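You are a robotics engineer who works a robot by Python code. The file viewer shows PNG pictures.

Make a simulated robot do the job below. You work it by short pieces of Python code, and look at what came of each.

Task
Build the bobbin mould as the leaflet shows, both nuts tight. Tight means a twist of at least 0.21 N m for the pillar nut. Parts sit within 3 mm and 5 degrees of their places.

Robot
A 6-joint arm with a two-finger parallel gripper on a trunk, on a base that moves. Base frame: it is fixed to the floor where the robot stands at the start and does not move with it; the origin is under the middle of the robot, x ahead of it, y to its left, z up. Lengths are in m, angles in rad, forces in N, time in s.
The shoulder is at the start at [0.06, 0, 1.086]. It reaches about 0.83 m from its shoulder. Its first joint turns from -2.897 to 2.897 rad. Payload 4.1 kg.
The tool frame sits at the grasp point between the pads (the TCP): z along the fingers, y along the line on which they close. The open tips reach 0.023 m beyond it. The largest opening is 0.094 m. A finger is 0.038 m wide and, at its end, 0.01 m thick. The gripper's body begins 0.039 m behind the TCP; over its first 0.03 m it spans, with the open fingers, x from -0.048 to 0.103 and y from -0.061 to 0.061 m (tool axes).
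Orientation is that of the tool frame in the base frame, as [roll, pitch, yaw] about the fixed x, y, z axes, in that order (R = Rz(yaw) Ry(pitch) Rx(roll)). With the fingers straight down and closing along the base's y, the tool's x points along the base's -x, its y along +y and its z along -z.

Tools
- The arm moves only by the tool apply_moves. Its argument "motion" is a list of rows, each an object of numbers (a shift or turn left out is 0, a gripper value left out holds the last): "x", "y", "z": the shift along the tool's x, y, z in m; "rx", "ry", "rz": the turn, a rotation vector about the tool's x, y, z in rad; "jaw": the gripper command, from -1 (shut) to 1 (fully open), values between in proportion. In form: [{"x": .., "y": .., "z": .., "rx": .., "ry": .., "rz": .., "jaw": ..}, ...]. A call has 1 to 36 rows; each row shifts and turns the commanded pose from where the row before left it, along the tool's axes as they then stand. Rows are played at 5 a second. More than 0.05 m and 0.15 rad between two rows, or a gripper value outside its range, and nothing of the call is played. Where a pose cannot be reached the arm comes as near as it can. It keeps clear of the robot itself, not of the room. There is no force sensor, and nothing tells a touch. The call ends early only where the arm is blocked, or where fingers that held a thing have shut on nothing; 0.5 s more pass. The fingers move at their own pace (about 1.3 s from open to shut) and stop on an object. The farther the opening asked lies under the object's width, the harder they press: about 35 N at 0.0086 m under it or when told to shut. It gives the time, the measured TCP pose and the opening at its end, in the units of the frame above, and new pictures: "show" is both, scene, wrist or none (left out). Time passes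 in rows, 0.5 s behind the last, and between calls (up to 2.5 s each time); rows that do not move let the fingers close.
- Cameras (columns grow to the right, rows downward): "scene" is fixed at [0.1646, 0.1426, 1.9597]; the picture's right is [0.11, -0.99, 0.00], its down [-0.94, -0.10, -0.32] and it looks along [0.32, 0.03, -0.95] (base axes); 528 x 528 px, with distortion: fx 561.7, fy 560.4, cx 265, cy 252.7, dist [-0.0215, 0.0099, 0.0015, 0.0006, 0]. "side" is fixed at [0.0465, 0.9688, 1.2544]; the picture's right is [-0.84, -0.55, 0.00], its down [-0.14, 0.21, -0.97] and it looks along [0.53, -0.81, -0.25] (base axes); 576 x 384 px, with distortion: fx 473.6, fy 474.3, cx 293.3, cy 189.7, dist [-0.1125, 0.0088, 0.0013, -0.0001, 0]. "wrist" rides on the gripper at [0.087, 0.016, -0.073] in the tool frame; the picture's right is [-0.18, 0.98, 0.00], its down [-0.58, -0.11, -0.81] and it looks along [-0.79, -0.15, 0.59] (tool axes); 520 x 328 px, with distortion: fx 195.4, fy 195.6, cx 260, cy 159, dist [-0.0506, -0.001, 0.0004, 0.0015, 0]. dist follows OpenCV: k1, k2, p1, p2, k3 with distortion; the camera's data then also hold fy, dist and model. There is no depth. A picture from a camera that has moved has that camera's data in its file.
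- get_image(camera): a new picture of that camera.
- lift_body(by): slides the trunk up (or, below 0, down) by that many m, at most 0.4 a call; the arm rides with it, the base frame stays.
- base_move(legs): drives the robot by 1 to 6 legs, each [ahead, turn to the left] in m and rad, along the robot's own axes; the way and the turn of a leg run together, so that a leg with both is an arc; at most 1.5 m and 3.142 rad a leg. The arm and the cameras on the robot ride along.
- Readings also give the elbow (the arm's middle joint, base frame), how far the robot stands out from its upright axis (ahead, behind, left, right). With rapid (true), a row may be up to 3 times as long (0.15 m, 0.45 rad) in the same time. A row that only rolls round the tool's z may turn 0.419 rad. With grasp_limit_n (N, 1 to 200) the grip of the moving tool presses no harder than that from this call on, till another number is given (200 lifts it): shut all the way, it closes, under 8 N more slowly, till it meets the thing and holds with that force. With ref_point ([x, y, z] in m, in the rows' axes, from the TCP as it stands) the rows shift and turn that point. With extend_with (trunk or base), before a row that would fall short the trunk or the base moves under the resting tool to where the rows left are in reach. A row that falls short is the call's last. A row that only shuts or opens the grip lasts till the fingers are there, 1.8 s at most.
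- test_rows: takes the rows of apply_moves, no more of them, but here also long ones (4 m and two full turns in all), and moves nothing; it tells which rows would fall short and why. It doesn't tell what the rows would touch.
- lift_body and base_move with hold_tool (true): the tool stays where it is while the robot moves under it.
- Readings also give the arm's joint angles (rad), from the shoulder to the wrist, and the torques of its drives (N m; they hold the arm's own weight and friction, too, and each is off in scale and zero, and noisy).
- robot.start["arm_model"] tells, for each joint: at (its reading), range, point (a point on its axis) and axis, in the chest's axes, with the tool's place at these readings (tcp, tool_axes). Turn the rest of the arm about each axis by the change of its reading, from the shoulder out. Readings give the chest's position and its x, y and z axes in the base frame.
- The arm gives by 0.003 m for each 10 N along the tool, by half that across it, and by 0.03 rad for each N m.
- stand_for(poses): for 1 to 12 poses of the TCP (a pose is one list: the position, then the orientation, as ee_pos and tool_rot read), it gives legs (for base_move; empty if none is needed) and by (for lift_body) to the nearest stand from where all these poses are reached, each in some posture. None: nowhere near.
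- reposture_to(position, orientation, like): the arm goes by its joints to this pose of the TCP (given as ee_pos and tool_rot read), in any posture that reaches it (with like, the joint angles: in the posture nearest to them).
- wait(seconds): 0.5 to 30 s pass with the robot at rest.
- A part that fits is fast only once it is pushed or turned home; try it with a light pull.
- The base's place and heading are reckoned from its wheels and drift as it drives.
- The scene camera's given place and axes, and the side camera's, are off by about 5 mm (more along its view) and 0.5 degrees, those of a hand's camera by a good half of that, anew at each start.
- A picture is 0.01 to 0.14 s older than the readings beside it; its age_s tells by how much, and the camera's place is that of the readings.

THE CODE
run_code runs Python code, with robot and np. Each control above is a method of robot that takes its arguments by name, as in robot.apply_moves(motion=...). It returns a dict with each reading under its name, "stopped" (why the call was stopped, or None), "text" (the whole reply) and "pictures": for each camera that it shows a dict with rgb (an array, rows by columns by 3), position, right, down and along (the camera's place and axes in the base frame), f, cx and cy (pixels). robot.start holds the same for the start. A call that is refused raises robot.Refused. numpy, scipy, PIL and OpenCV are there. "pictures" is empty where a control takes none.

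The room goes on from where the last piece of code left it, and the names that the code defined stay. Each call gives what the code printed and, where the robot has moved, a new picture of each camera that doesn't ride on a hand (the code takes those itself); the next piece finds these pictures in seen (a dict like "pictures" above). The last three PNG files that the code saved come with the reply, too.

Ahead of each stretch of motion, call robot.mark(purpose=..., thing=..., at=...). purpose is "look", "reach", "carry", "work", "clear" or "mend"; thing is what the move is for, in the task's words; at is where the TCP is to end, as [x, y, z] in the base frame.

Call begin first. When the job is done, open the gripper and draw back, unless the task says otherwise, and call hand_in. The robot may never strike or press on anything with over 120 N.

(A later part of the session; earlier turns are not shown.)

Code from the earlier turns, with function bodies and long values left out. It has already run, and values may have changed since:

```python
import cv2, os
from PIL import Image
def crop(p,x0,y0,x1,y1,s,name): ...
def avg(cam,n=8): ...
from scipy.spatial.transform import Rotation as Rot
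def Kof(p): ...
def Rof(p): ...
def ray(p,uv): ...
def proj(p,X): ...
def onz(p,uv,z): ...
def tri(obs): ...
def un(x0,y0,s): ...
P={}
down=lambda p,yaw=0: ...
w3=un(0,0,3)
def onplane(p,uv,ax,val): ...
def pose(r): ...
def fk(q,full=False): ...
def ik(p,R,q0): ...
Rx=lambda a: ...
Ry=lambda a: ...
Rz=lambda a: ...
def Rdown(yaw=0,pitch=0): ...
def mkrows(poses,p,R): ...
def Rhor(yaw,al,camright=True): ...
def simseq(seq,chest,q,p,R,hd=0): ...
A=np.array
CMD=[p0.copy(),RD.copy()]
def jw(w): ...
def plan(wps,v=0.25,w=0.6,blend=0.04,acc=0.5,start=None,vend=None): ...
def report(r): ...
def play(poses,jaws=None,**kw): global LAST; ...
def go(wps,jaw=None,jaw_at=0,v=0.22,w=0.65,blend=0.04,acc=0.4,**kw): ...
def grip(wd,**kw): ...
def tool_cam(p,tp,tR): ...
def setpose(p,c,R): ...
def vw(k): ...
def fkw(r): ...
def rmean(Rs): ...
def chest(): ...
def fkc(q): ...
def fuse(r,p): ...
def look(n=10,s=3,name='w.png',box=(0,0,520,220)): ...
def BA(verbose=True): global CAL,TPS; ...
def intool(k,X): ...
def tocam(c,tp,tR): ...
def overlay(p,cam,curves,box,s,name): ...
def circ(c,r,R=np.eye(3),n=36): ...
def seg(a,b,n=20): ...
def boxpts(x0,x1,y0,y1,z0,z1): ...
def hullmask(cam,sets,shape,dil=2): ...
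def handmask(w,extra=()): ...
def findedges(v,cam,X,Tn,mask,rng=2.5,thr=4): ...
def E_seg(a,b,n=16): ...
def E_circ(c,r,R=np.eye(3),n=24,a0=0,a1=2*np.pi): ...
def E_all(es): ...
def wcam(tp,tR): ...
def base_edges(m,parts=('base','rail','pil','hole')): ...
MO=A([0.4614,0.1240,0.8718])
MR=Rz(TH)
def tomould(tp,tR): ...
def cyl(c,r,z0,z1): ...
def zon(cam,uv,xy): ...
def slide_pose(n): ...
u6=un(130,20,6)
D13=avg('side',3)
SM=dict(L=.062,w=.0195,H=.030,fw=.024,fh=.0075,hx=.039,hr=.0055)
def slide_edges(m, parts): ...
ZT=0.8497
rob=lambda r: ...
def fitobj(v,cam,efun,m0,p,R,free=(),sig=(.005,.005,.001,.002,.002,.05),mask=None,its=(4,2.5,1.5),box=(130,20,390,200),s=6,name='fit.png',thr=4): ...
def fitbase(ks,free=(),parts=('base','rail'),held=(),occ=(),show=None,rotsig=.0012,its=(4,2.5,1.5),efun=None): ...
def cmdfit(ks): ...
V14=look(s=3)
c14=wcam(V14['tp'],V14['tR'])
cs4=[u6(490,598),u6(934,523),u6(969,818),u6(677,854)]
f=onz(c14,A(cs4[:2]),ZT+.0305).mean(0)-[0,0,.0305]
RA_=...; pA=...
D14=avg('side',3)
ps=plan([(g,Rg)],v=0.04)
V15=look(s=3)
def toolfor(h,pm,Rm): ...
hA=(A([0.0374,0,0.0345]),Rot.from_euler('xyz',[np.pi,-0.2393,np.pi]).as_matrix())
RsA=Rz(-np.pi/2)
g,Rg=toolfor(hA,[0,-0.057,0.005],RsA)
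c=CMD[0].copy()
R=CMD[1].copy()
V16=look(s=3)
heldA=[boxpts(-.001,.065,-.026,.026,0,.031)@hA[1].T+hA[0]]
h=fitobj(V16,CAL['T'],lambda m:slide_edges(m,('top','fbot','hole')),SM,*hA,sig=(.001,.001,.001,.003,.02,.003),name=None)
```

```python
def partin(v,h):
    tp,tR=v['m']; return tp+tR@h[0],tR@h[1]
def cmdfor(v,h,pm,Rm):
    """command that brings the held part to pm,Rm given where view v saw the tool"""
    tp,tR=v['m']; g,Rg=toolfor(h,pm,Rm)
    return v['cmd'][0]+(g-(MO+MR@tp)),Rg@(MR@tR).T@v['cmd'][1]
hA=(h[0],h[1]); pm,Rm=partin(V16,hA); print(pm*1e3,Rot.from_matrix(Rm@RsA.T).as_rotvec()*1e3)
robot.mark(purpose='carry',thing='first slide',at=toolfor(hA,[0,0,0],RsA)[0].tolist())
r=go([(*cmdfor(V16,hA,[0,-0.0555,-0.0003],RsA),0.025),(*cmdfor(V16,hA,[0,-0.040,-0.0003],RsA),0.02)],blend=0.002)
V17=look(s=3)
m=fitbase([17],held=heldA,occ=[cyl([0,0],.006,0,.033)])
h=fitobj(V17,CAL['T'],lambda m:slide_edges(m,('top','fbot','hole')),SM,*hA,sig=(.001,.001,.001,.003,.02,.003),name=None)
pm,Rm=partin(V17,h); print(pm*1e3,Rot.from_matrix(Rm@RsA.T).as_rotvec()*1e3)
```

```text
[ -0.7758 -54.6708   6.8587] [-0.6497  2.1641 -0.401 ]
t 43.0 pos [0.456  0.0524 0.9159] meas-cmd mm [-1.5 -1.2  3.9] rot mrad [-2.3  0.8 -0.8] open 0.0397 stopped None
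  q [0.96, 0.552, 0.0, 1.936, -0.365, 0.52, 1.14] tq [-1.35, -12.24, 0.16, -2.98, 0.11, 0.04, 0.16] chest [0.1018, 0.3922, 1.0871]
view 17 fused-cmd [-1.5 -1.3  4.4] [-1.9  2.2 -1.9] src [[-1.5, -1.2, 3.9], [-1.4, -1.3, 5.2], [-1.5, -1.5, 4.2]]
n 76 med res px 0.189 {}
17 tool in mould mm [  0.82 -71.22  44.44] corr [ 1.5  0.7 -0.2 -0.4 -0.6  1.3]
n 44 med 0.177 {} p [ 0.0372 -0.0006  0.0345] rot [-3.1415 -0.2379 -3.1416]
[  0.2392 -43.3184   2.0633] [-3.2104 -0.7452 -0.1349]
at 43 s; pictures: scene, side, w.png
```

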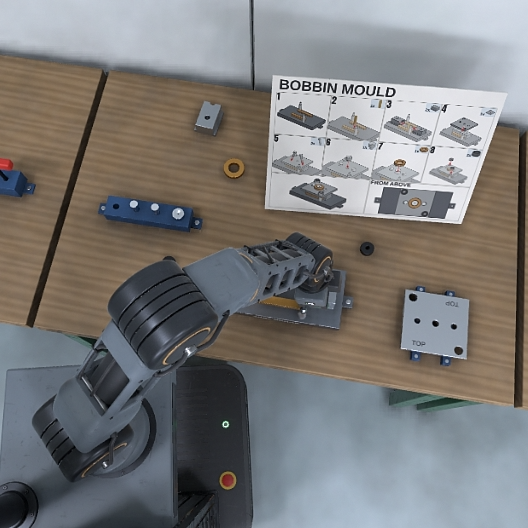

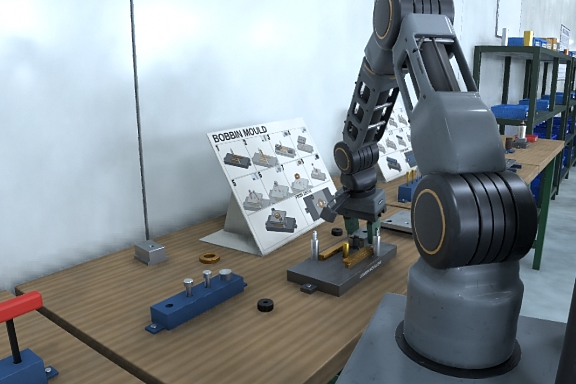

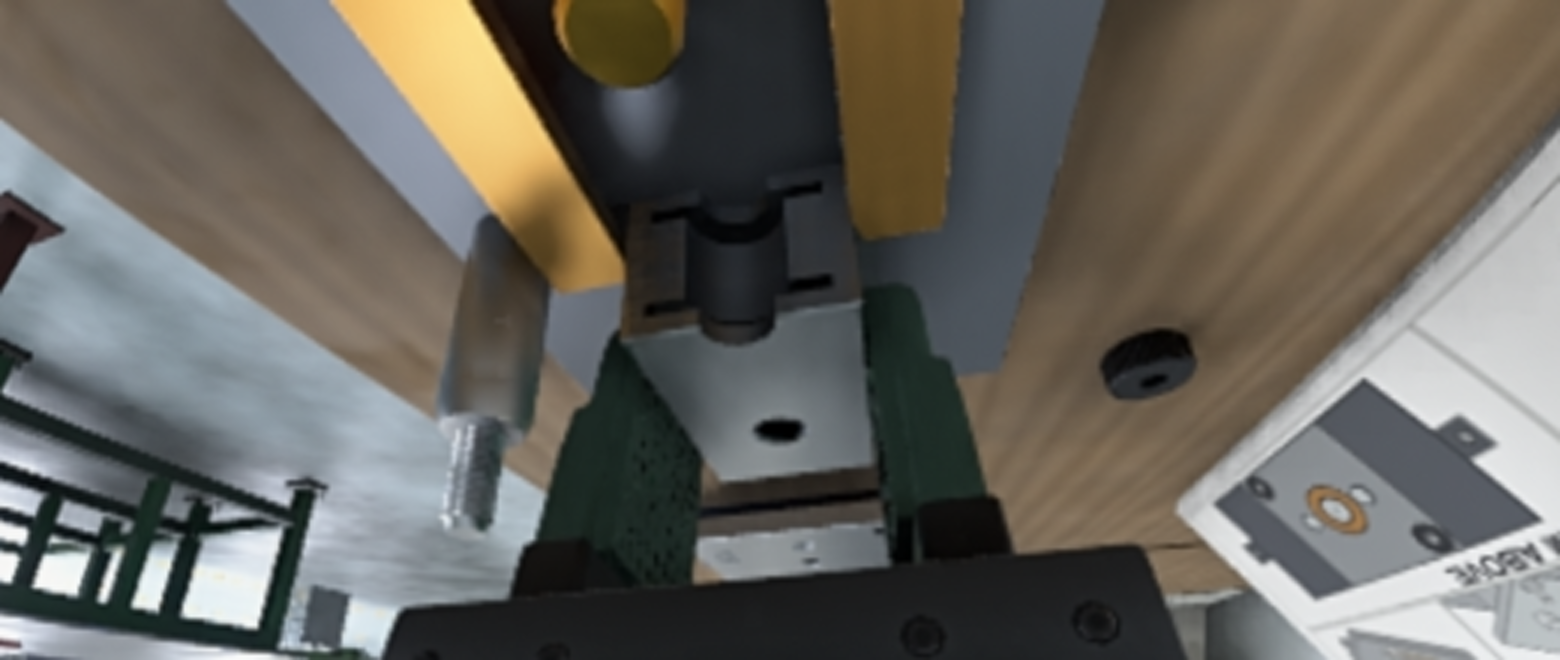

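```python
c17=wcam(*V17['m'])
o=fitobj(V17,c17,lambda m:slide_edges(m,('top','fbot','hole')),SM,A([0.0002,-0.044,0.0]),RsA,free=('L','H','hx','hr'),sig=(.002,.002,.0001,.002,.002,.003),its=(2.5,1.5))
print('core',zon(c17,w3(621,38),[0,0]))
o2=fitobj(V17,c17,lambda m:E_circ([0,0,0],m['r'],n=40),dict(r=.005),A([0,0,.032]),np.eye(3),free=('r',),sig=(.002,.002,.0001,.002,.002,.003),box=(170,0,250,50),s=10,name='a.png')
hA=(V17['m'][1].T@(o[0]-V17['m'][0]),V17['m'][1].T@o[1]); print(hA[0])
g,Rg=CMD[0]+MR@A([-0.0002,0.033,0.0023]),CMD[1]
r=go([(CMD[0]+MR@A([0,0.002,0.0023]),Rg,0.03),(g,Rg,0.035)],blend=0.002)
V18=look(s=3)
m=fitbase([18],held=heldA,occ=[cyl([0,0],.006,0,.033)])
pm,Rm=partin(V18,hA); print(pm*1e3,Rot.from_matrix(Rm@RsA.T).as_rotvec()*1e3)
```

```text
n 50 med 0.166 {'L': 66.33, 'H': 31.12, 'hx': 40.55, 'hr': 5.32} p [-0.0003 -0.045   0.    ] rot [ 0.0001 -0.0002 -1.5712]
core [ 0.0002 -0.0001  0.0319]
n 23 med 0.091 {'r': 5.97} p [0.0004 0.0009 0.032 ] rot [ 0.      0.0001 -0.    ]
[ 0.036  -0.0011  0.0369]
t 44.6 pos [0.4579 0.0884 0.916 ] meas-cmd mm [-1.6  1.9  1.7] rot mrad [-0.2  1.6  0.9] open 0.0397 stopped None
  q [0.895, 0.501, 0.0, 2.026, -0.401, 0.497, 1.241] tq [-0.96, -13.12, 0.22, -4.69, -0.01, -0.61, 0.17] chest [0.1019, 0.3924, 1.0871]
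view 18 fused-cmd [-1.   1.7  2.1] [-0.4  2.5 -0.2] src [[-1.6, 1.9, 1.7], [-0.9, 2.5, 1.8], [-0.6, 0.8, 2.6]]
n 99 med res px 0.177 {}
18 tool in mould mm [  0.83 -35.87  44.43] corr [ 1.5  0.  -0.1 -0.1 -0.7  0.9]
[-0.3085 -9.6132  0.0393] [1.5712 0.2225 0.782 ]
at 45 s; pictures: scene, side, fit.png, a.png, w.png
```

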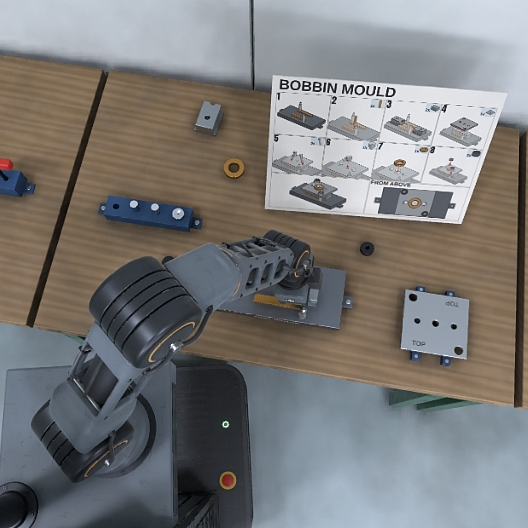

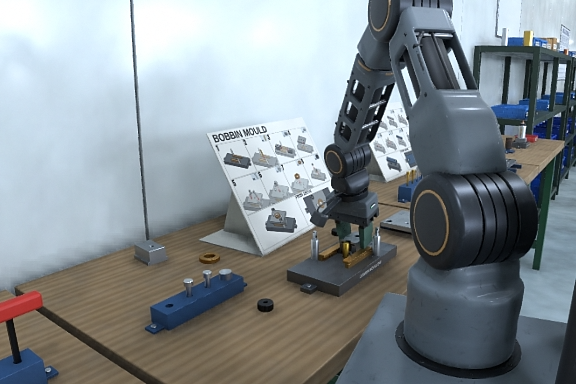

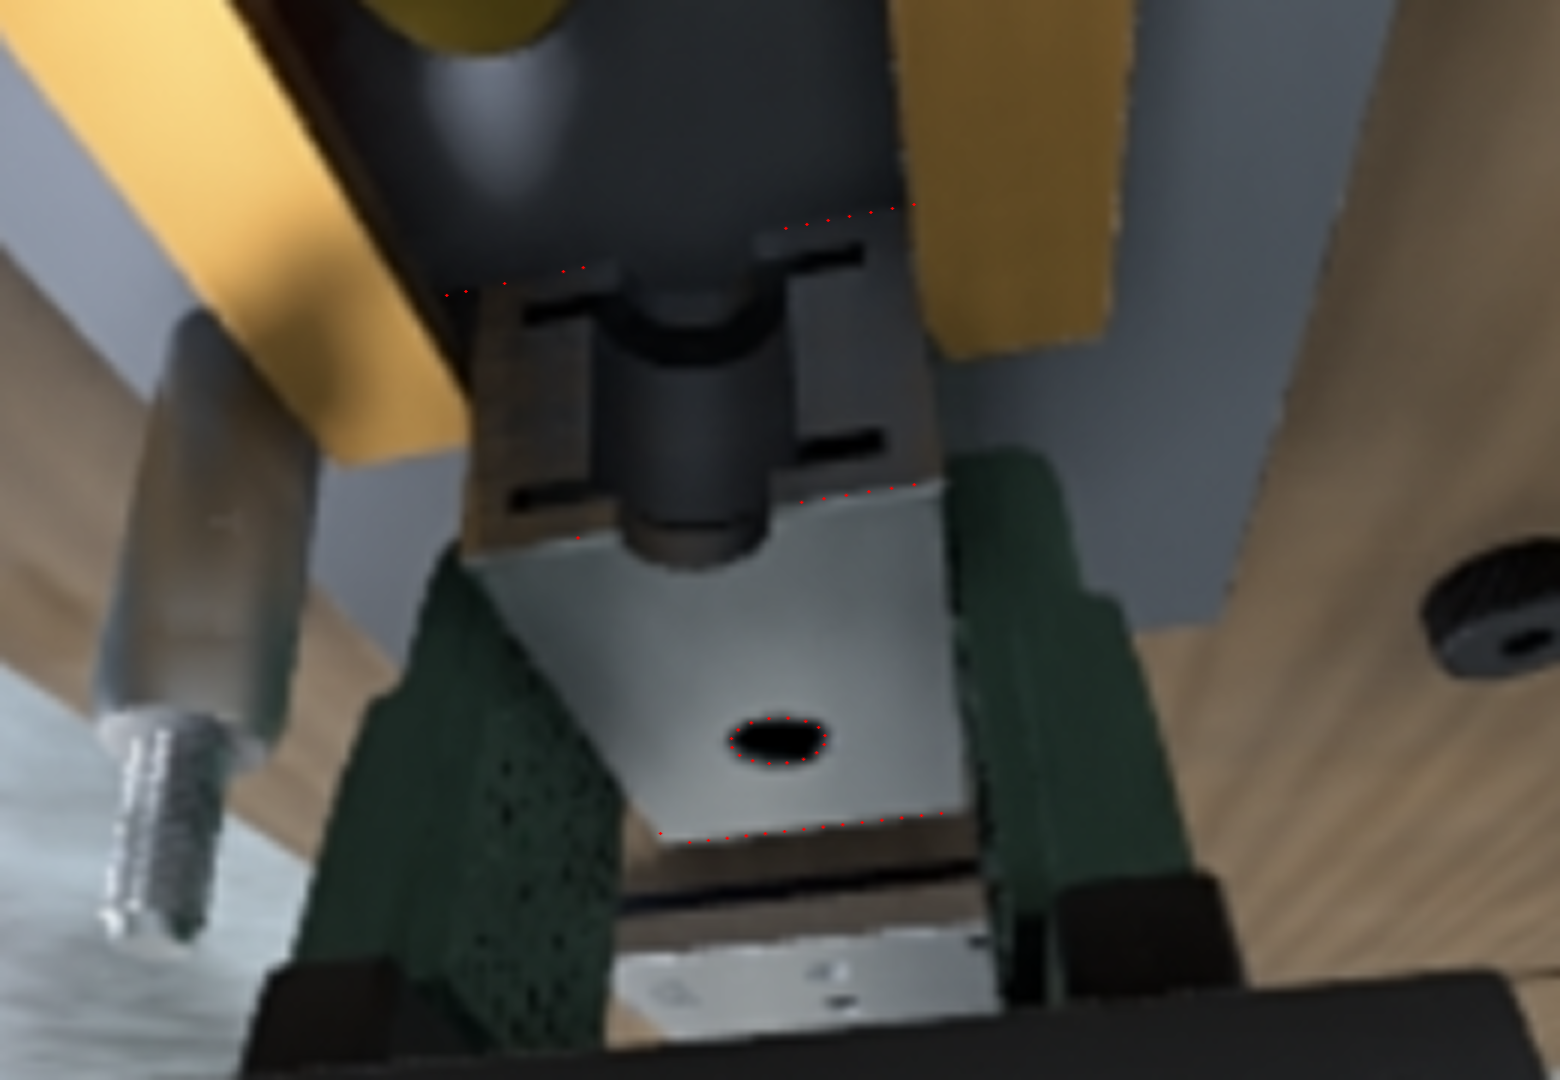

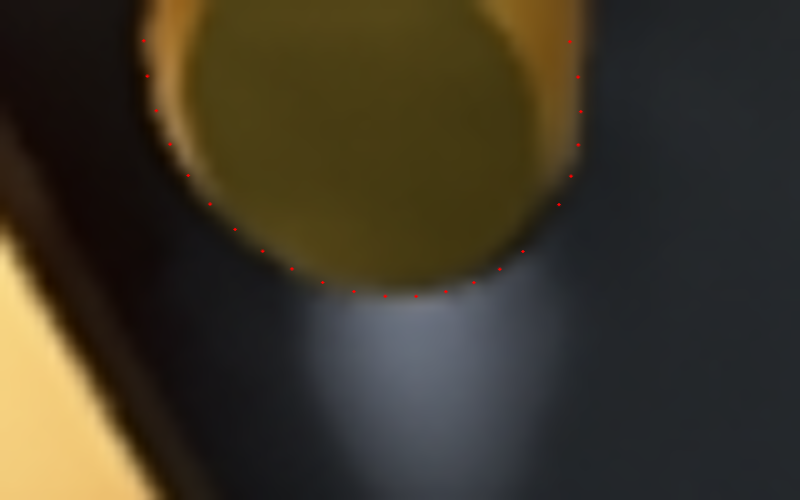

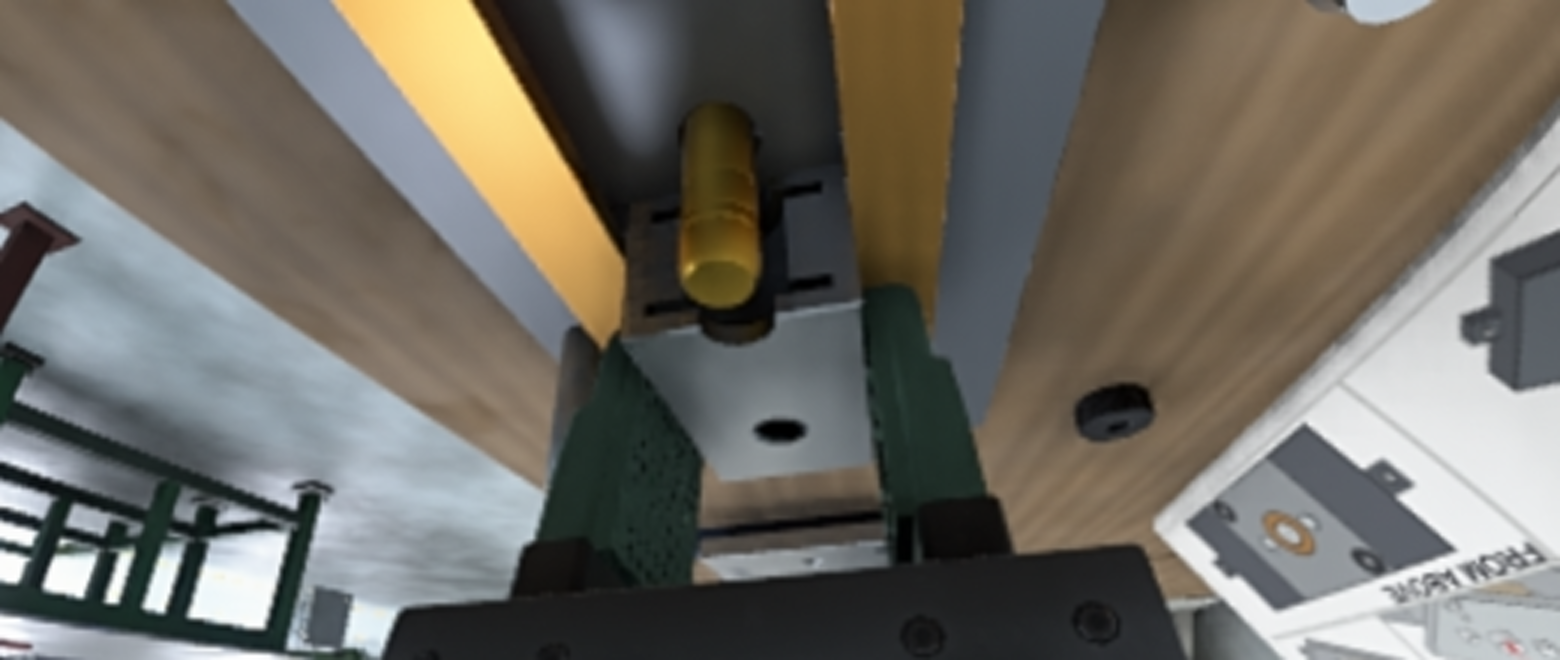

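```python
r=go([(CMD[0]+MR@A([-0.0002,0.0094,0.0003]),CMD[1],0.02)])
V19=look(s=3)
m=fitbase([19],held=heldA,occ=[cyl([0,0],.006,0,.033)])
pm,Rm=partin(V19,hA); print(pm*1e3,Rot.from_matrix(Rm@RsA.T).as_rotvec()*1e3)
overlay(V19,wcam(*V19['m']),[seg([-.02,0,0],[.02,0,0]),seg([-.02,0,.032],[.02,0,.032]),circ([0,0,0],.0065),circ([0,0,.032],.005)],(190,30,310,130),10,'a.png')
```

```text
t 45.5 pos [0.4601 0.0965 0.917 ] meas-cmd mm [0.2 0.6 2.4] rot mrad [-1.9  7.7  0.5] open 0.0397 stopped None
  q [0.876, 0.489, 0.0, 2.047, -0.414, 0.496, 1.271] tq [-0.91, -15.63, 0.23, -6.37, 0.08, -0.51, 0.05] chest [0.1023, 0.3921, 1.087]
view 19 fused-cmd [-0.   1.1  2. ] [-1.3  6.5  0.3] src [[0.2, 0.6, 2.4], [0.2, 2.2, 1.2], [-0.5, 0.6, 2.5]]
n 98 med res px 0.172 {}
19 tool in mould mm [  0.95 -26.99  44.47] corr [ 0.8  0.  -0.4  0.4 -0.2  1.2]
[-0.4015 -0.764   0.0692] [0.8986 4.6096 1.5737]
at 45 s; pictures: scene, side, w.png, a.png
```

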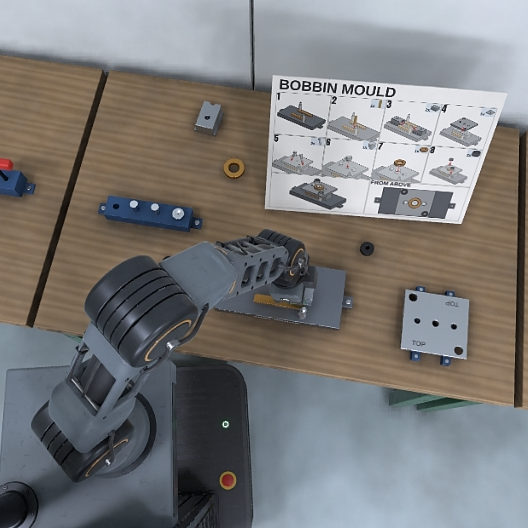

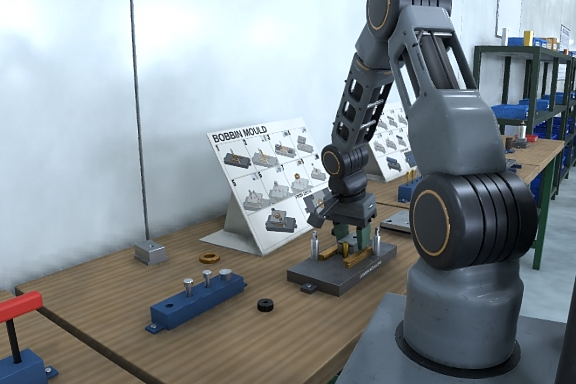

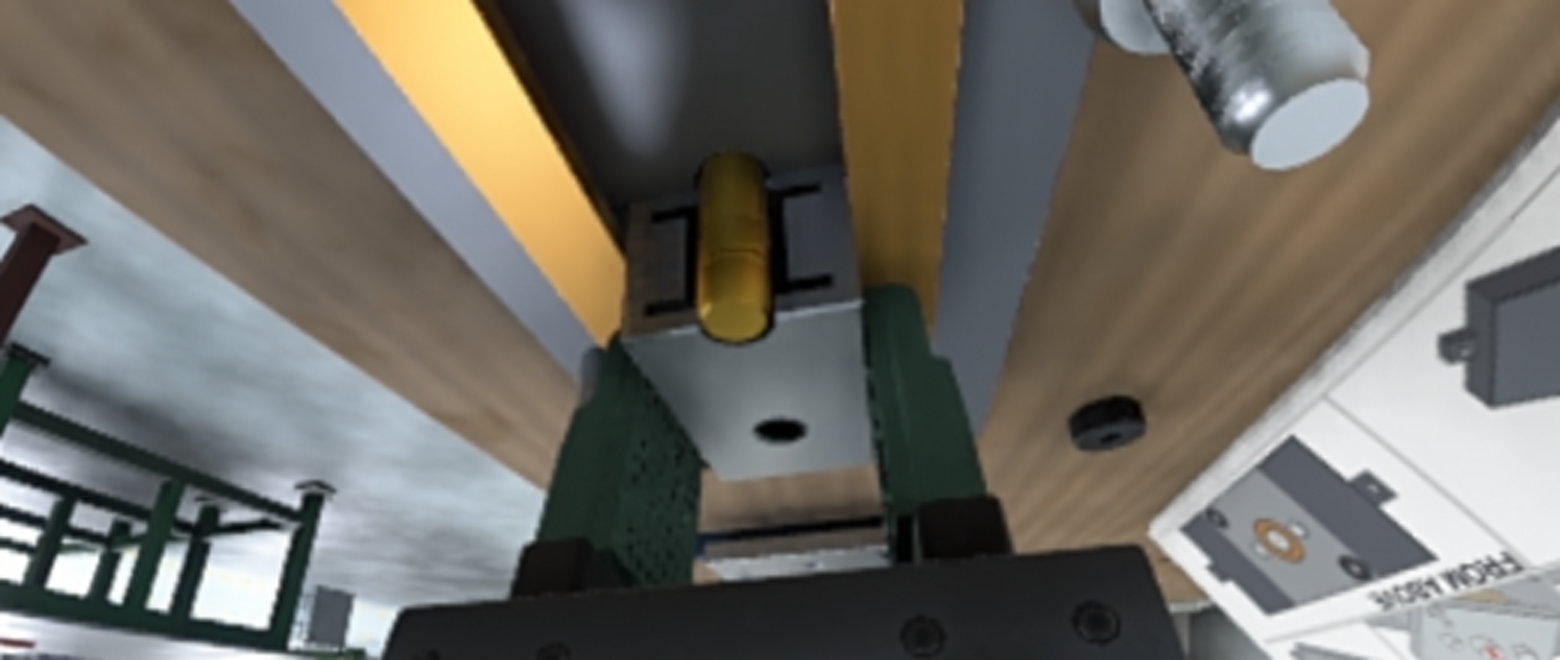

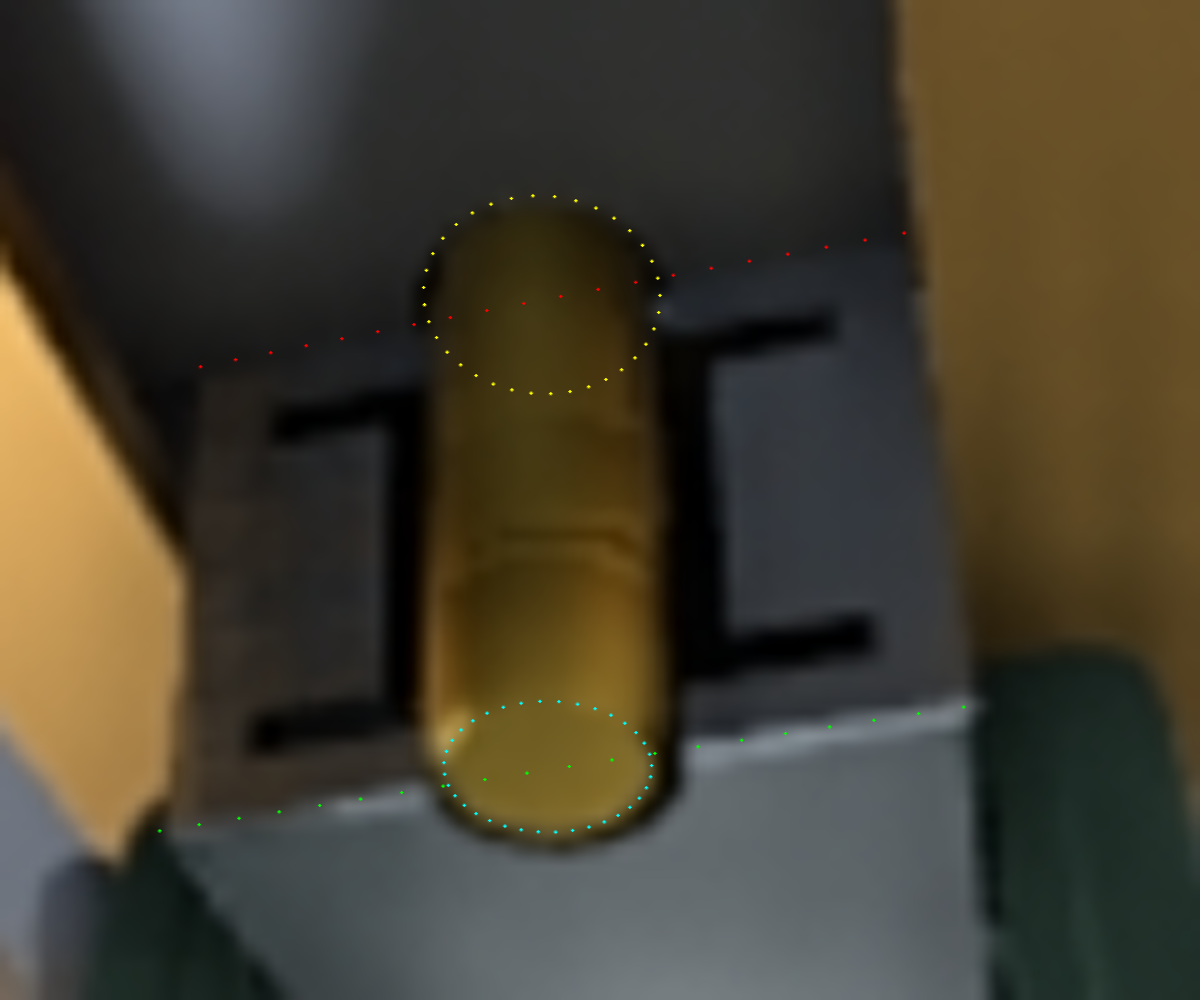

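```python
robot.mark(purpose='clear',thing='first slide',at=CMD[0].tolist())
c=CMD[0]+MR@A([0,0.0004,0]); R=CMD[1].copy()
r=play([(c,R),(c,R)],[None,jw(0.0445)])
SM.update(L=.0655,H=.0315,hx=.040,hr=.0052,w=.02)
c14=wcam(V15['tp'],V15['tR'])
cB,yB,lB=slide_pose('B'); RB_=Rz(yB+np.pi)
pB,RB_,m=fitobj(V15,c14,lambda m:slide_edges(m,('top','bbot')),SM,A([*(cB-RB_@A([.032,0,0]))[:2],0.8485]),RB_,sig=(.003,.003,.001,.002,.002,.05),name=None)
yB=Rot.from_matrix(RB_).as_euler('xyz')[2]-np.pi
g=pB+RB_@A([0.0365,0,0.0445]); Rg=Rdown(yB,0.27)
robot.mark(purpose='reach',thing='second slide',at=g.tolist())
r=go([(c+[0,0,0.03],R,0.08),(c+[0,0,0.075],R,0.15),([0.60,0.26,0.99],Rdown(-0.9,0.25)),(g+[-0.06,0.01,0.06],Rg),(g+[-0.012,0.002,0.02],Rg,0.1)],jaw=0.06,jaw_at=0.4,blend=0.035)
V20=look(s=3)
pB2,RB2,m=fitobj(V20,wcam(V20['tp'],V20['tR']),lambda m:slide_edges(m,('top','bbot')),SM,pB,RB_,sig=(.003,.003,.001,.002,.002,.05))
```

```text
t 46.5 pos [0.4594 0.0969 0.9159] meas-cmd mm [-0.5  0.6  1.3] rot mrad [-1.6 -3.2  1.1] open 0.0447 stopped None
  q [0.878, 0.485, 0.0, 2.054, -0.407, 0.485, 1.265] tq [0.72, -12.68, 0.12, -4.61, -0.02, -0.09, -0.04] chest [0.1023, 0.3925, 1.0871]
n 81 med 0.292 {} p [0.8768 0.3108 0.8482] rot [0.0028 0.0022 2.951 ]
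t 50.7 pos [0.8302 0.3191 0.9132] meas-cmd mm [ 1.3 -0.7  0.6] rot mrad [ 1.3  3.8 -1.9] open 0.0598 stopped None
  q [0.278, 1.164, 0.0, 0.789, -0.024, 0.923, 0.087] tq [0.66, -20.5, 0.14, -7.23, 0.03, -0.34, 0.0] chest [0.1023, 0.3925, 1.0871]
view 20 fused-cmd [ 1.2 -0.7  1.2] [ 0.7  3.7 -3.1] src [[1.3, -0.7, 0.6], [1.5, 0.7, 1.3], [0.9, -2.1, 1.8]]
n 69 med 0.184 {} p [0.8766 0.3132 0.8485] rot [0.0025 0.0023 2.9556]
at 51 s; pictures: scene, side, w.png, fit.png
```

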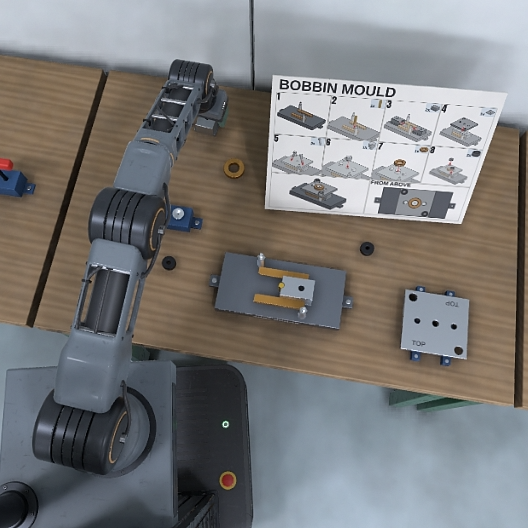

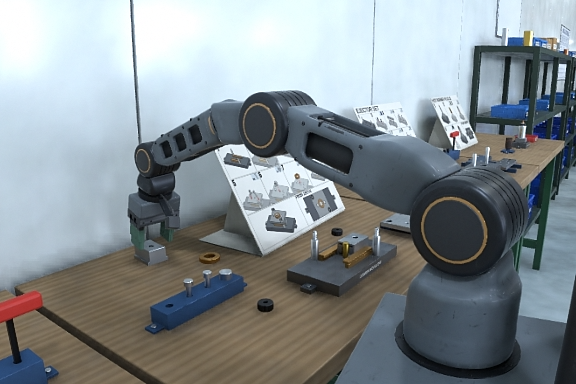

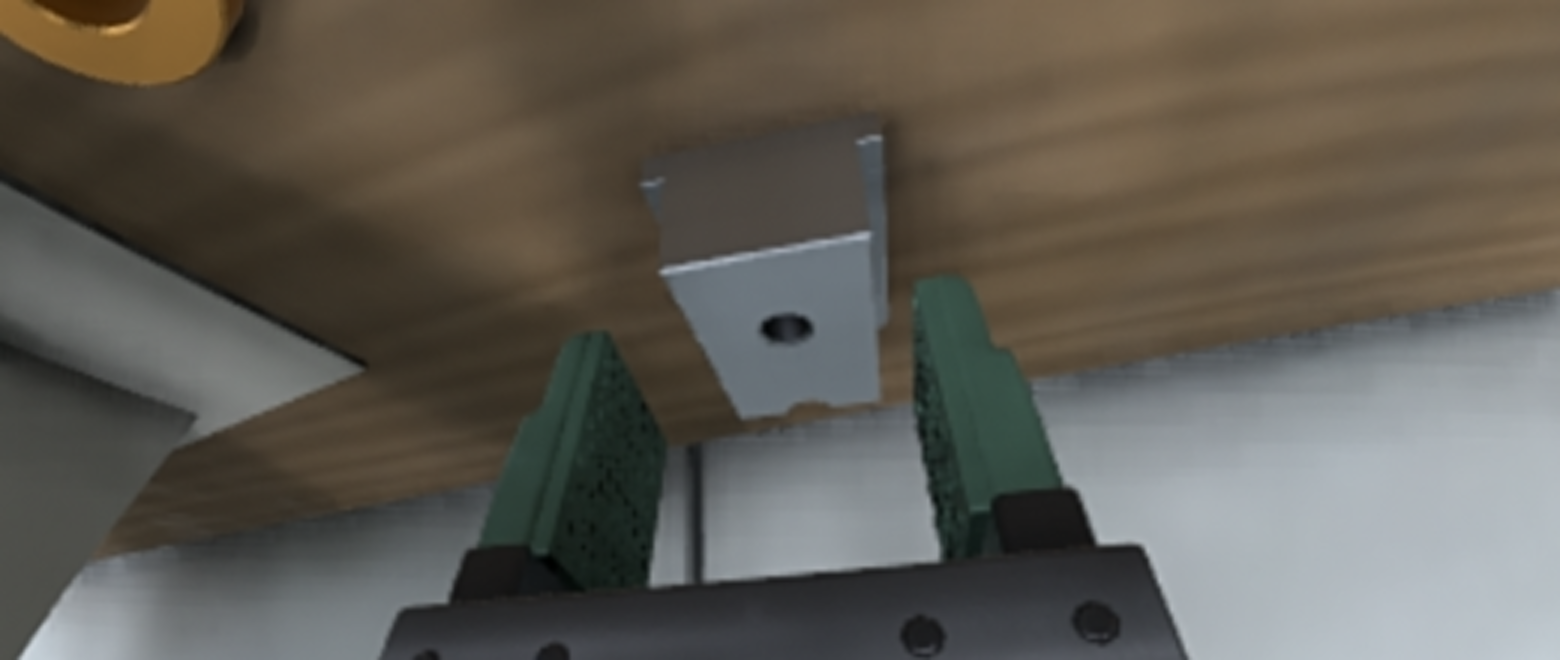

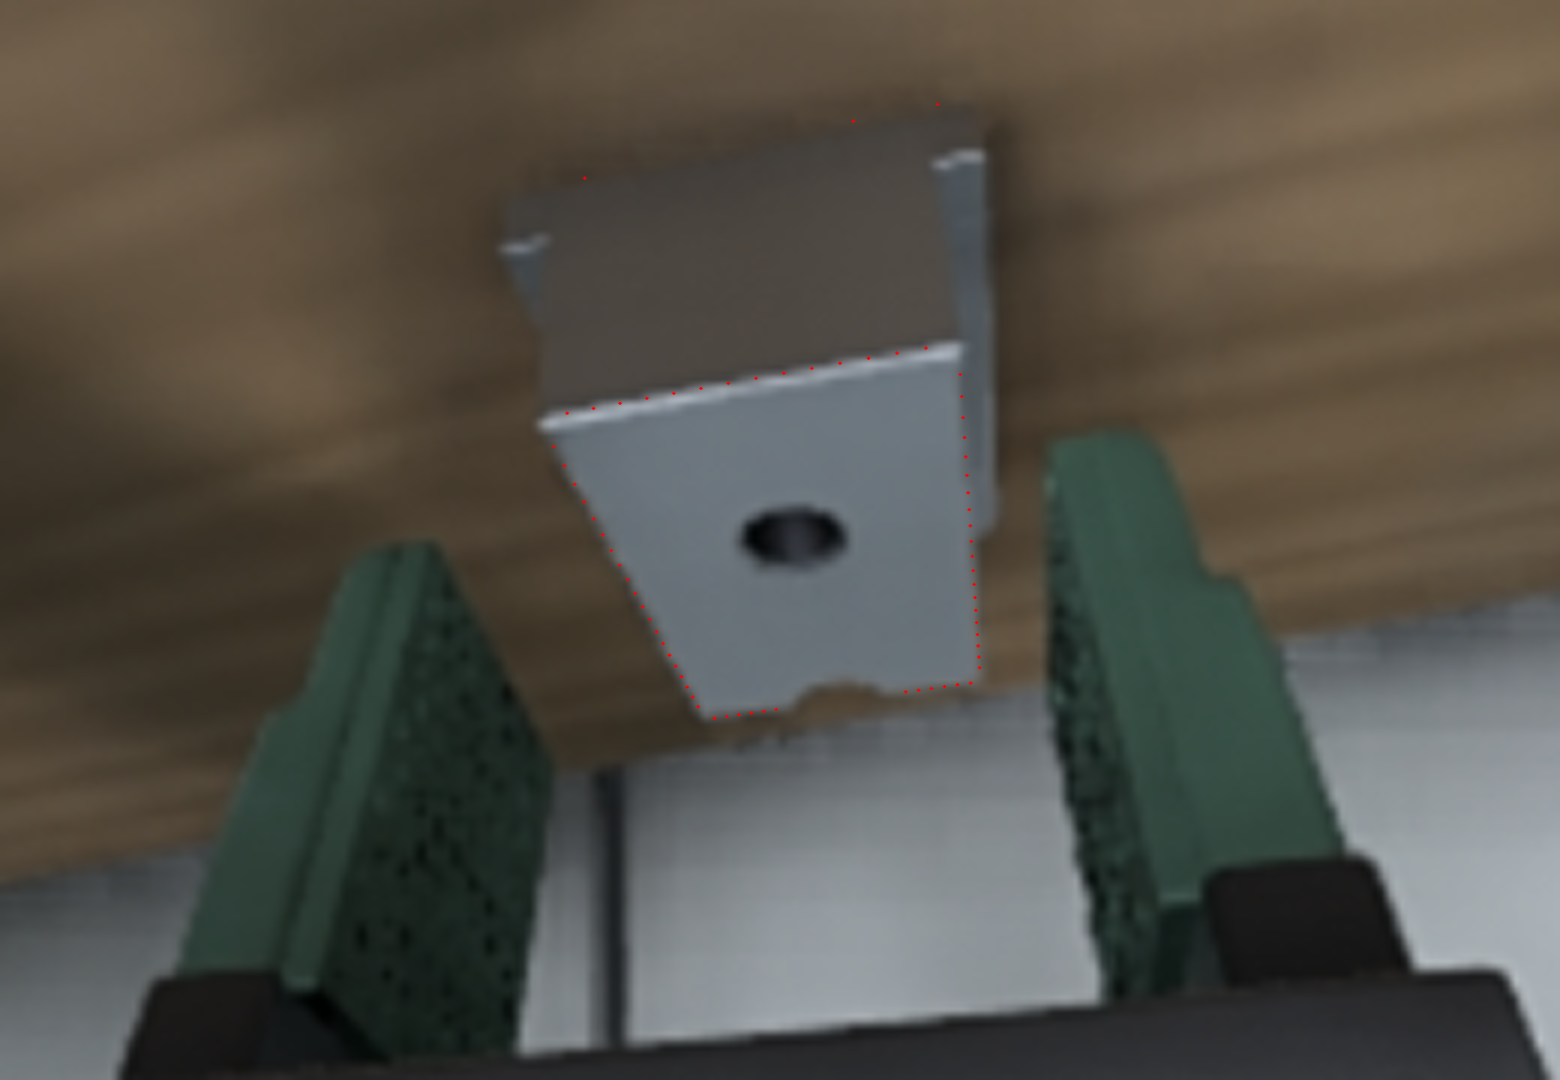

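```python
yB=Rot.from_matrix(RB2).as_euler('xyz')[2]; RB2=Rz(yB)
g=pB2+RB2@A([0.0365,0,0.0448])-(V20['tp']-CMD[0]); Rg=Rdown(yB-np.pi,0.27)@V20['tR'].T@CMD[1]
ps=plan([(g,Rg)],v=0.05)
r=play(ps+[ps[-1]],[None]*len(ps)+[-1])
V21=look(s=3)
hB=fitobj(V21,CAL['T'],lambda m:slide_edges(m,('top','bbot','hole')),SM,V21['tR'].T@(pB2-V21['tp']),V21['tR'].T@RB2,sig=(.001,.001,.001,.003,.003,.01),name=None)
assert 0.036<r['opening']<0.042
RsB=Rz(np.pi/2)
g,Rg=toolfor(hB,[0,0.057,0.005],RsB)
robot.mark(purpose='carry',thing='second slide',at=toolfor(hB,[0,0,0],RsB)[0].tolist())
c=CMD[0].copy(); R=CMD[1].copy()
r=go([(c+[-0.005,0,0.03],R,0.08),(c+[-0.06,0,0.09],Rz(-0.15)@R,0.16),([0.62,0.29,0.99],Rz(-0.8)@R),(g+[0,0.012,0.072],Rg),(g,Rg,0.08)],blend=0.04,v=0.2)
V22=look(s=3)
heldB=[boxpts(-.001,.066,-.026,.026,0,.032)@hB[1].T+hB[0]]; occA=[boxpts(-.021,.021,-.066,.006,0,.032)]
m=fitbase([22],held=heldB,occ=occA,show=22)
h=fitobj(V22,CAL['T'],lambda m:slide_edges(m,('top','bbot','hole')),SM,*hB[:2],sig=(.001,.001,.001,.003,.02,.003),name=None)
pm,Rm=partin(V22,h); print(pm*1e3,Rot.from_matrix(Rm@RsB.T).as_rotvec()*1e3)
```

```text
t 52.6 pos [0.8394 0.3202 0.8928] meas-cmd mm [-0.  -0.5  0.7] rot mrad [ 1.6  0.5 -3.2] open 0.0397 stopped None
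  q [0.274, 1.251, 0.0, 0.686, -0.021, 0.93, 0.079] tq [0.76, -21.06, 0.2, -7.08, -0.09, -0.04, 0.04] chest [0.1023, 0.3926, 1.0871]
view 21 fused-cmd [ 0.4 -0.5  0.8] [ 1.9 -0.4 -3. ] src [[-0.0, -0.5, 0.7], [1.0, 0.1, 0.3], [0.3, -1.0, 1.4]]
n 43 med 0.199 {} p [-0.0243 -0.0002  0.0532] rot [-3.14    0.2706 -0.0041]
t 56.8 pos [0.4678 0.2182 0.9222] meas-cmd mm [ 0.  -0.2  0.7] rot mrad [ 1.7  1.  -1.5] open 0.0397 stopped None
  q [0.574, 0.346, 0.0, 2.279, -0.564, 0.487, 1.723] tq [-0.04, -12.89, 0.1, -4.98, -0.3, 0.03, 0.01] chest [0.1026, 0.3923, 1.0871]
view 22 fused-cmd [ 0.1 -0.3  0.9] [ 1.2  0.9 -1.8] src [[0.0, -0.2, 0.7], [0.4, -0.3, 0.9], [-0.3, -0.2, 1.1]]
n 59 med res px 0.113 {}
22 tool in mould mm [ 1.44 95.54 50.1 ] corr [ 1.1  1.2 -0.5  0.3 -0.9 -1. ]
n 52 med 0.135 {} p [-0.0245 -0.0008  0.0534] rot [ 3.1415  0.2685 -0.0028]
[ 0.4622 57.7079  5.1552] [-0.6708 -1.8977 -4.0081]
at 57 s; pictures: scene, side, w.png, fit.png
```

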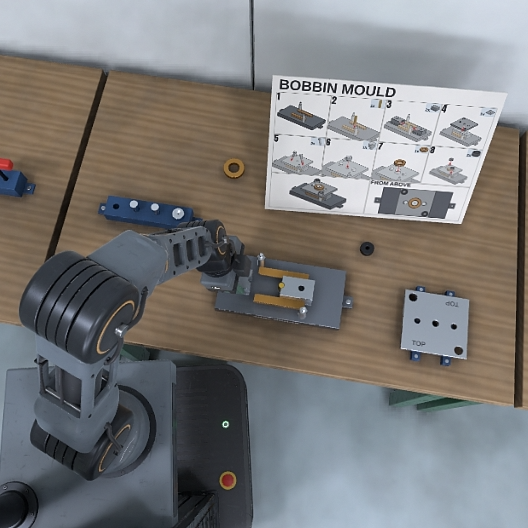

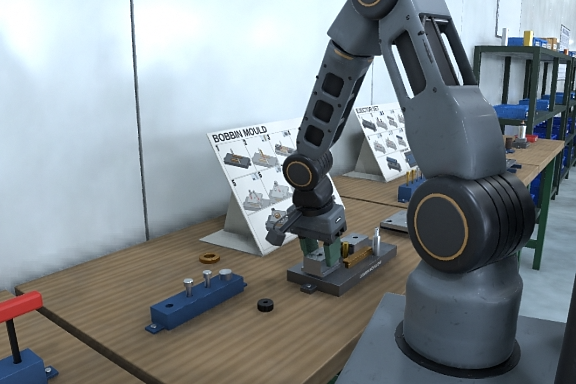

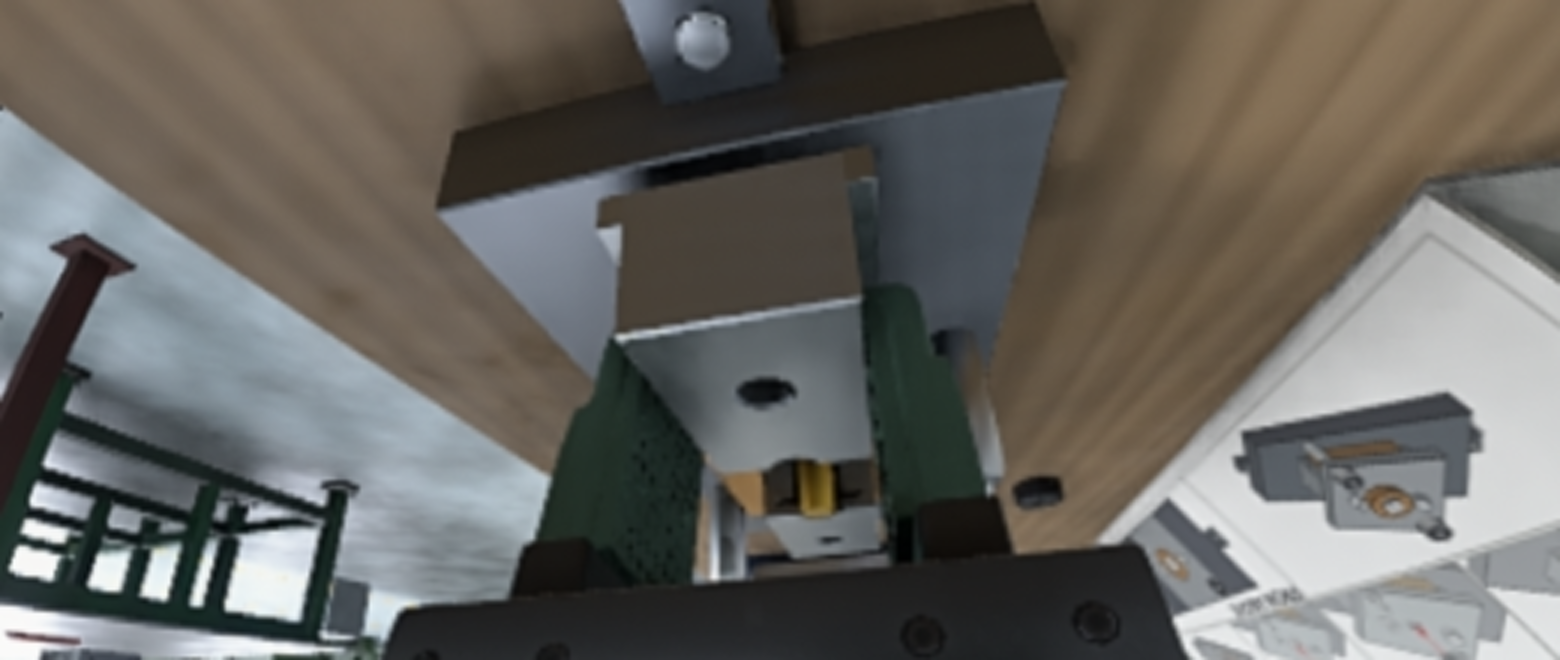

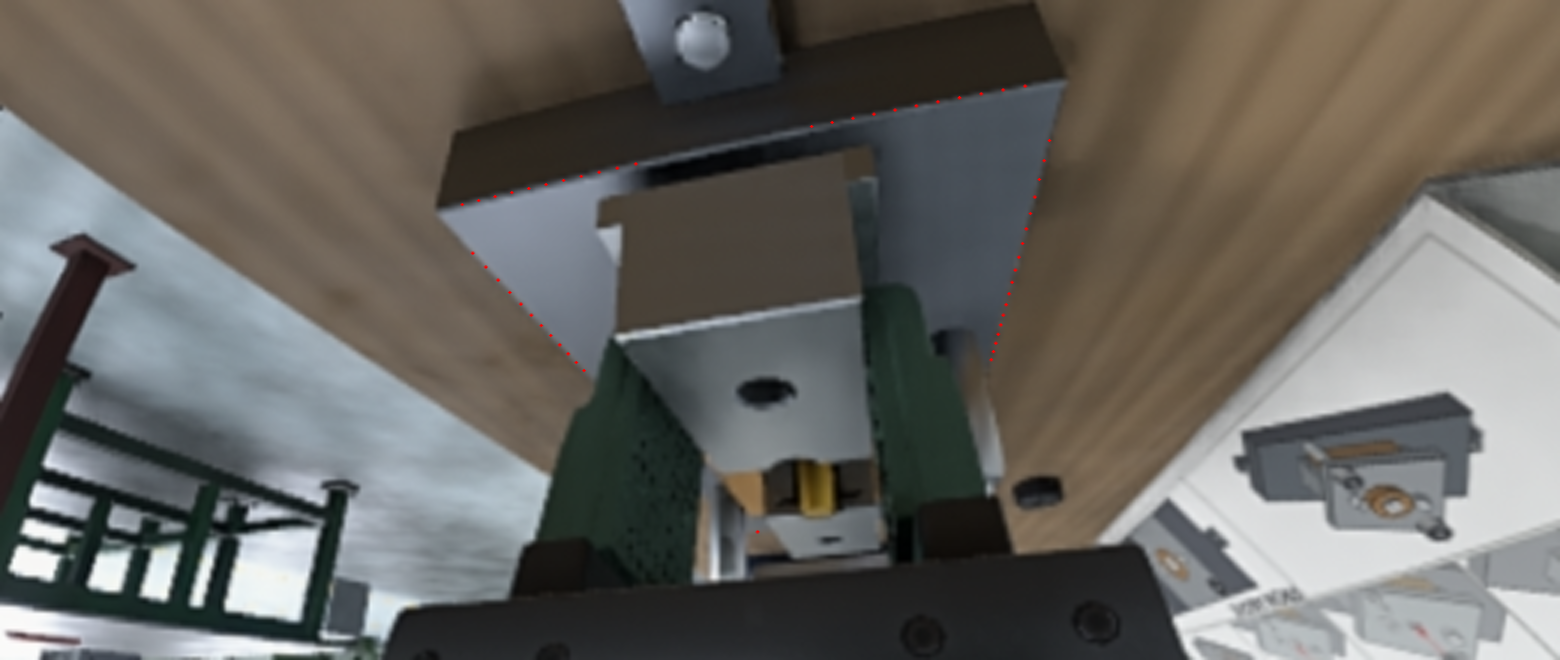

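```python
hB=(h[0],h[1])
r=go([(*cmdfor(V22,hB,[0,0.0555,0.0],RsB),0.025),(*cmdfor(V22,hB,[0,0.040,0.0],RsB),0.02)],blend=0.002)
V23=look(s=3)
m=fitbase([23],held=heldB,occ=occA)
pm,Rm=partin(V23,hB); print(pm*1e3,Rot.from_matrix(Rm@RsB.T).as_rotvec()*1e3)
assert pm[1]<0.043 and pm[2]<0.0015
r=go([(CMD[0]+MR@A([0,0.008-pm[1],0]),CMD[1],0.035)])
V24=look(s=3)
m=fitbase([24],held=heldB,occ=occA)
pm,Rm=partin(V24,hB); print(pm*1e3,Rot.from_matrix(Rm@RsB.T).as_rotvec()*1e3)
```

```text
t 58.2 pos [0.467  0.2071 0.9178] meas-cmd mm [0.9 6.3 1.4] rot mrad [13.8 -2.6  0.8] open 0.0397 stopped None
  q [0.616, 0.367, 0.0, 2.262, -0.539, 0.469, 1.656] tq [5.2, -12.98, 0.13, -7.84, -1.49, 0.34, 0.07] chest [0.1032, 0.3952, 1.0862]
view 23 fused-cmd [0.6 6.  0.9] [14.1 -2.8  0.7] src [[0.9, 6.3, 1.4], [0.7, 6.5, -0.3], [0.2, 5.1, 1.7]]
n 62 med res px 0.107 {}
23 tool in mould mm [ 1.53 84.46 46.25] corr [ 1.6  1.5  0.7 -0.4 -0.2  0.2]
[ 0.8677 47.2034  0.8151] [12.3963 -2.2529  3.6932]
Traceback (most recent call last):
  File "code45", line 7, in <module>
    assert pm[1]<0.043 and pm[2]<0.0015
           ^^^^^^^^^^^^^^^^^^^^^^^^^^^^
AssertionError
at 58 s; pictures: scene, side, w.png
```

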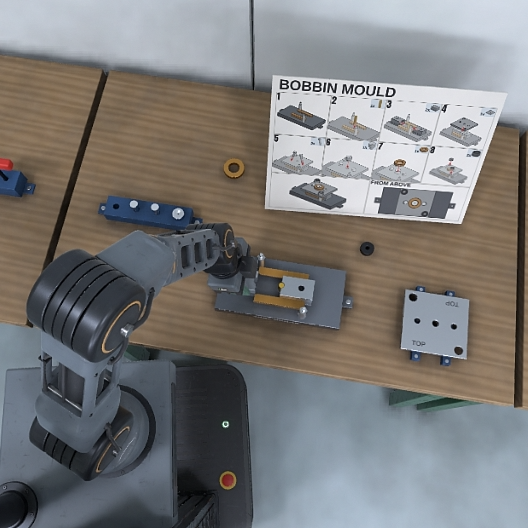

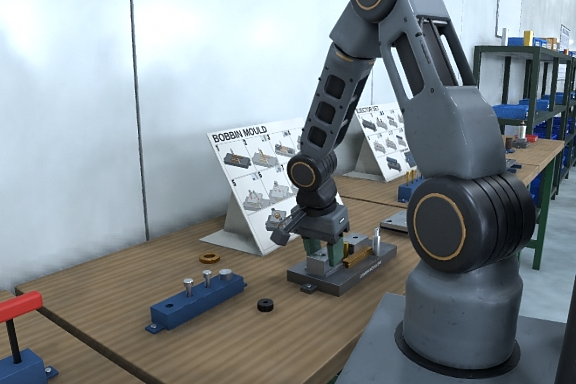

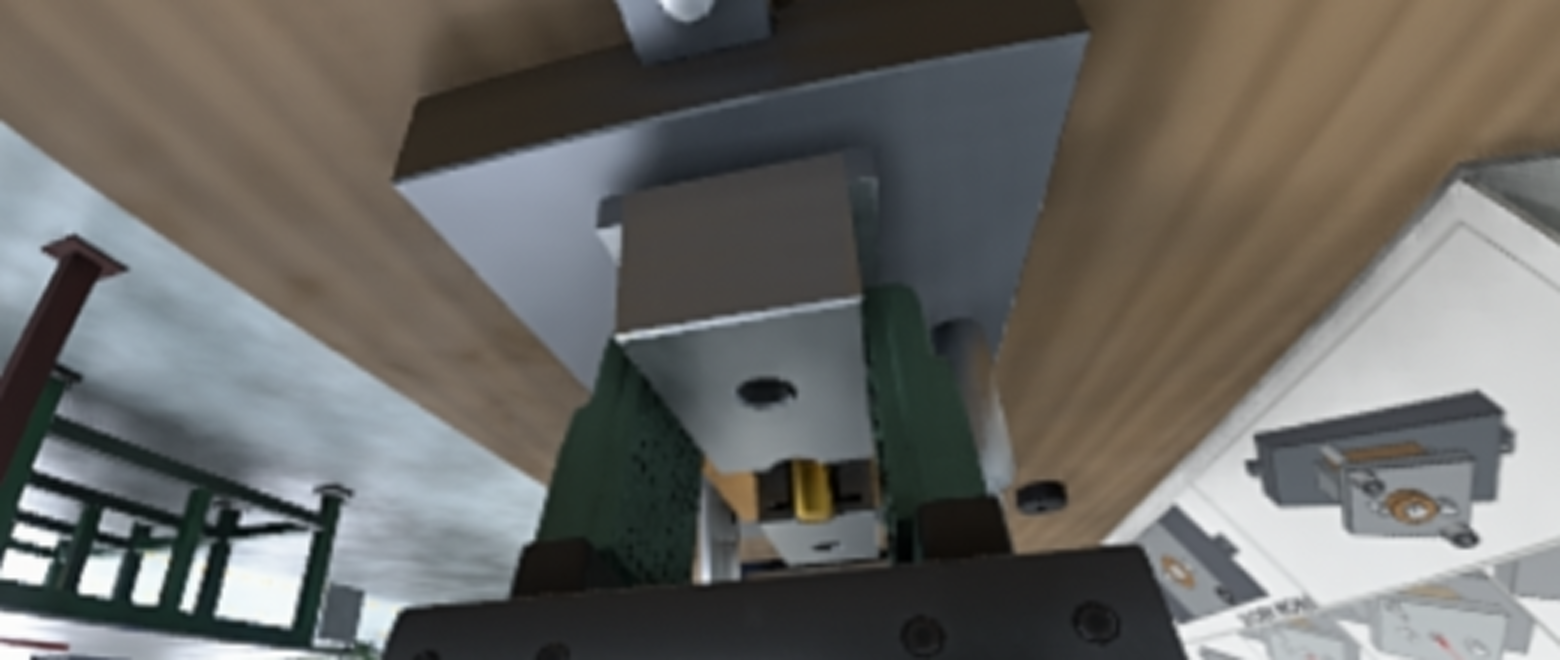

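```python
robot.mark(purpose='mend',thing='second slide',at=toolfor(hB,[0,0.044,0],RsB)[0].tolist())
c=CMD[0].copy(); R=CMD[1].copy()
r=go([(c+MR@A([0,0.011,0]),R,0.03),(c+MR@A([-0.0005,0.0115,-0.0018]),R,0.01)],blend=0.001)
V24=look(s=3)
m=fitbase([24],held=heldB,occ=occA)
h=fitobj(V24,CAL['T'],lambda m:slide_edges(m,('top','bbot','hole')),SM,*hB[:2],sig=(.001,.001,.001,.003,.02,.003),name=None)
pm,Rm=partin(V24,h); print(pm*1e3,Rot.from_matrix(Rm@RsB.T).as_rotvec()*1e3)
```

```text
t 59.3 pos [0.4664 0.2131 0.9162] meas-cmd mm [0.  0.8 1.6] rot mrad [-1.3 -3.6 -7.7] open 0.0397 stopped None
  q [0.588, 0.365, 0.0, 2.276, -0.588, 0.471, 1.735] tq [0.12, -12.8, 0.26, -4.92, -0.18, 0.2, -0.05] chest [0.1031, 0.3933, 1.0852]
view 24 fused-cmd [0.1 1.1 1.9] [-2.5 -1.8 -7.1] src [[0.0, 0.8, 1.6], [0.4, 1.7, 1.7], [-0.1, 0.9, 2.2]]
n 68 med res px 0.107 {}
24 tool in mould mm [ 0.35 89.55 44.59] corr [ 1.1 -0.  -0.1  0.1 -0.7 -0.6]
n 50 med 0.165 {} p [-0.025  -0.001   0.0537] rot [ 3.14    0.2651 -0.001 ]
[-0.8156 51.0555 -0.3704] [-7.095  -4.8429 -6.691 ]
at 59 s; pictures: scene, side, w.png
```

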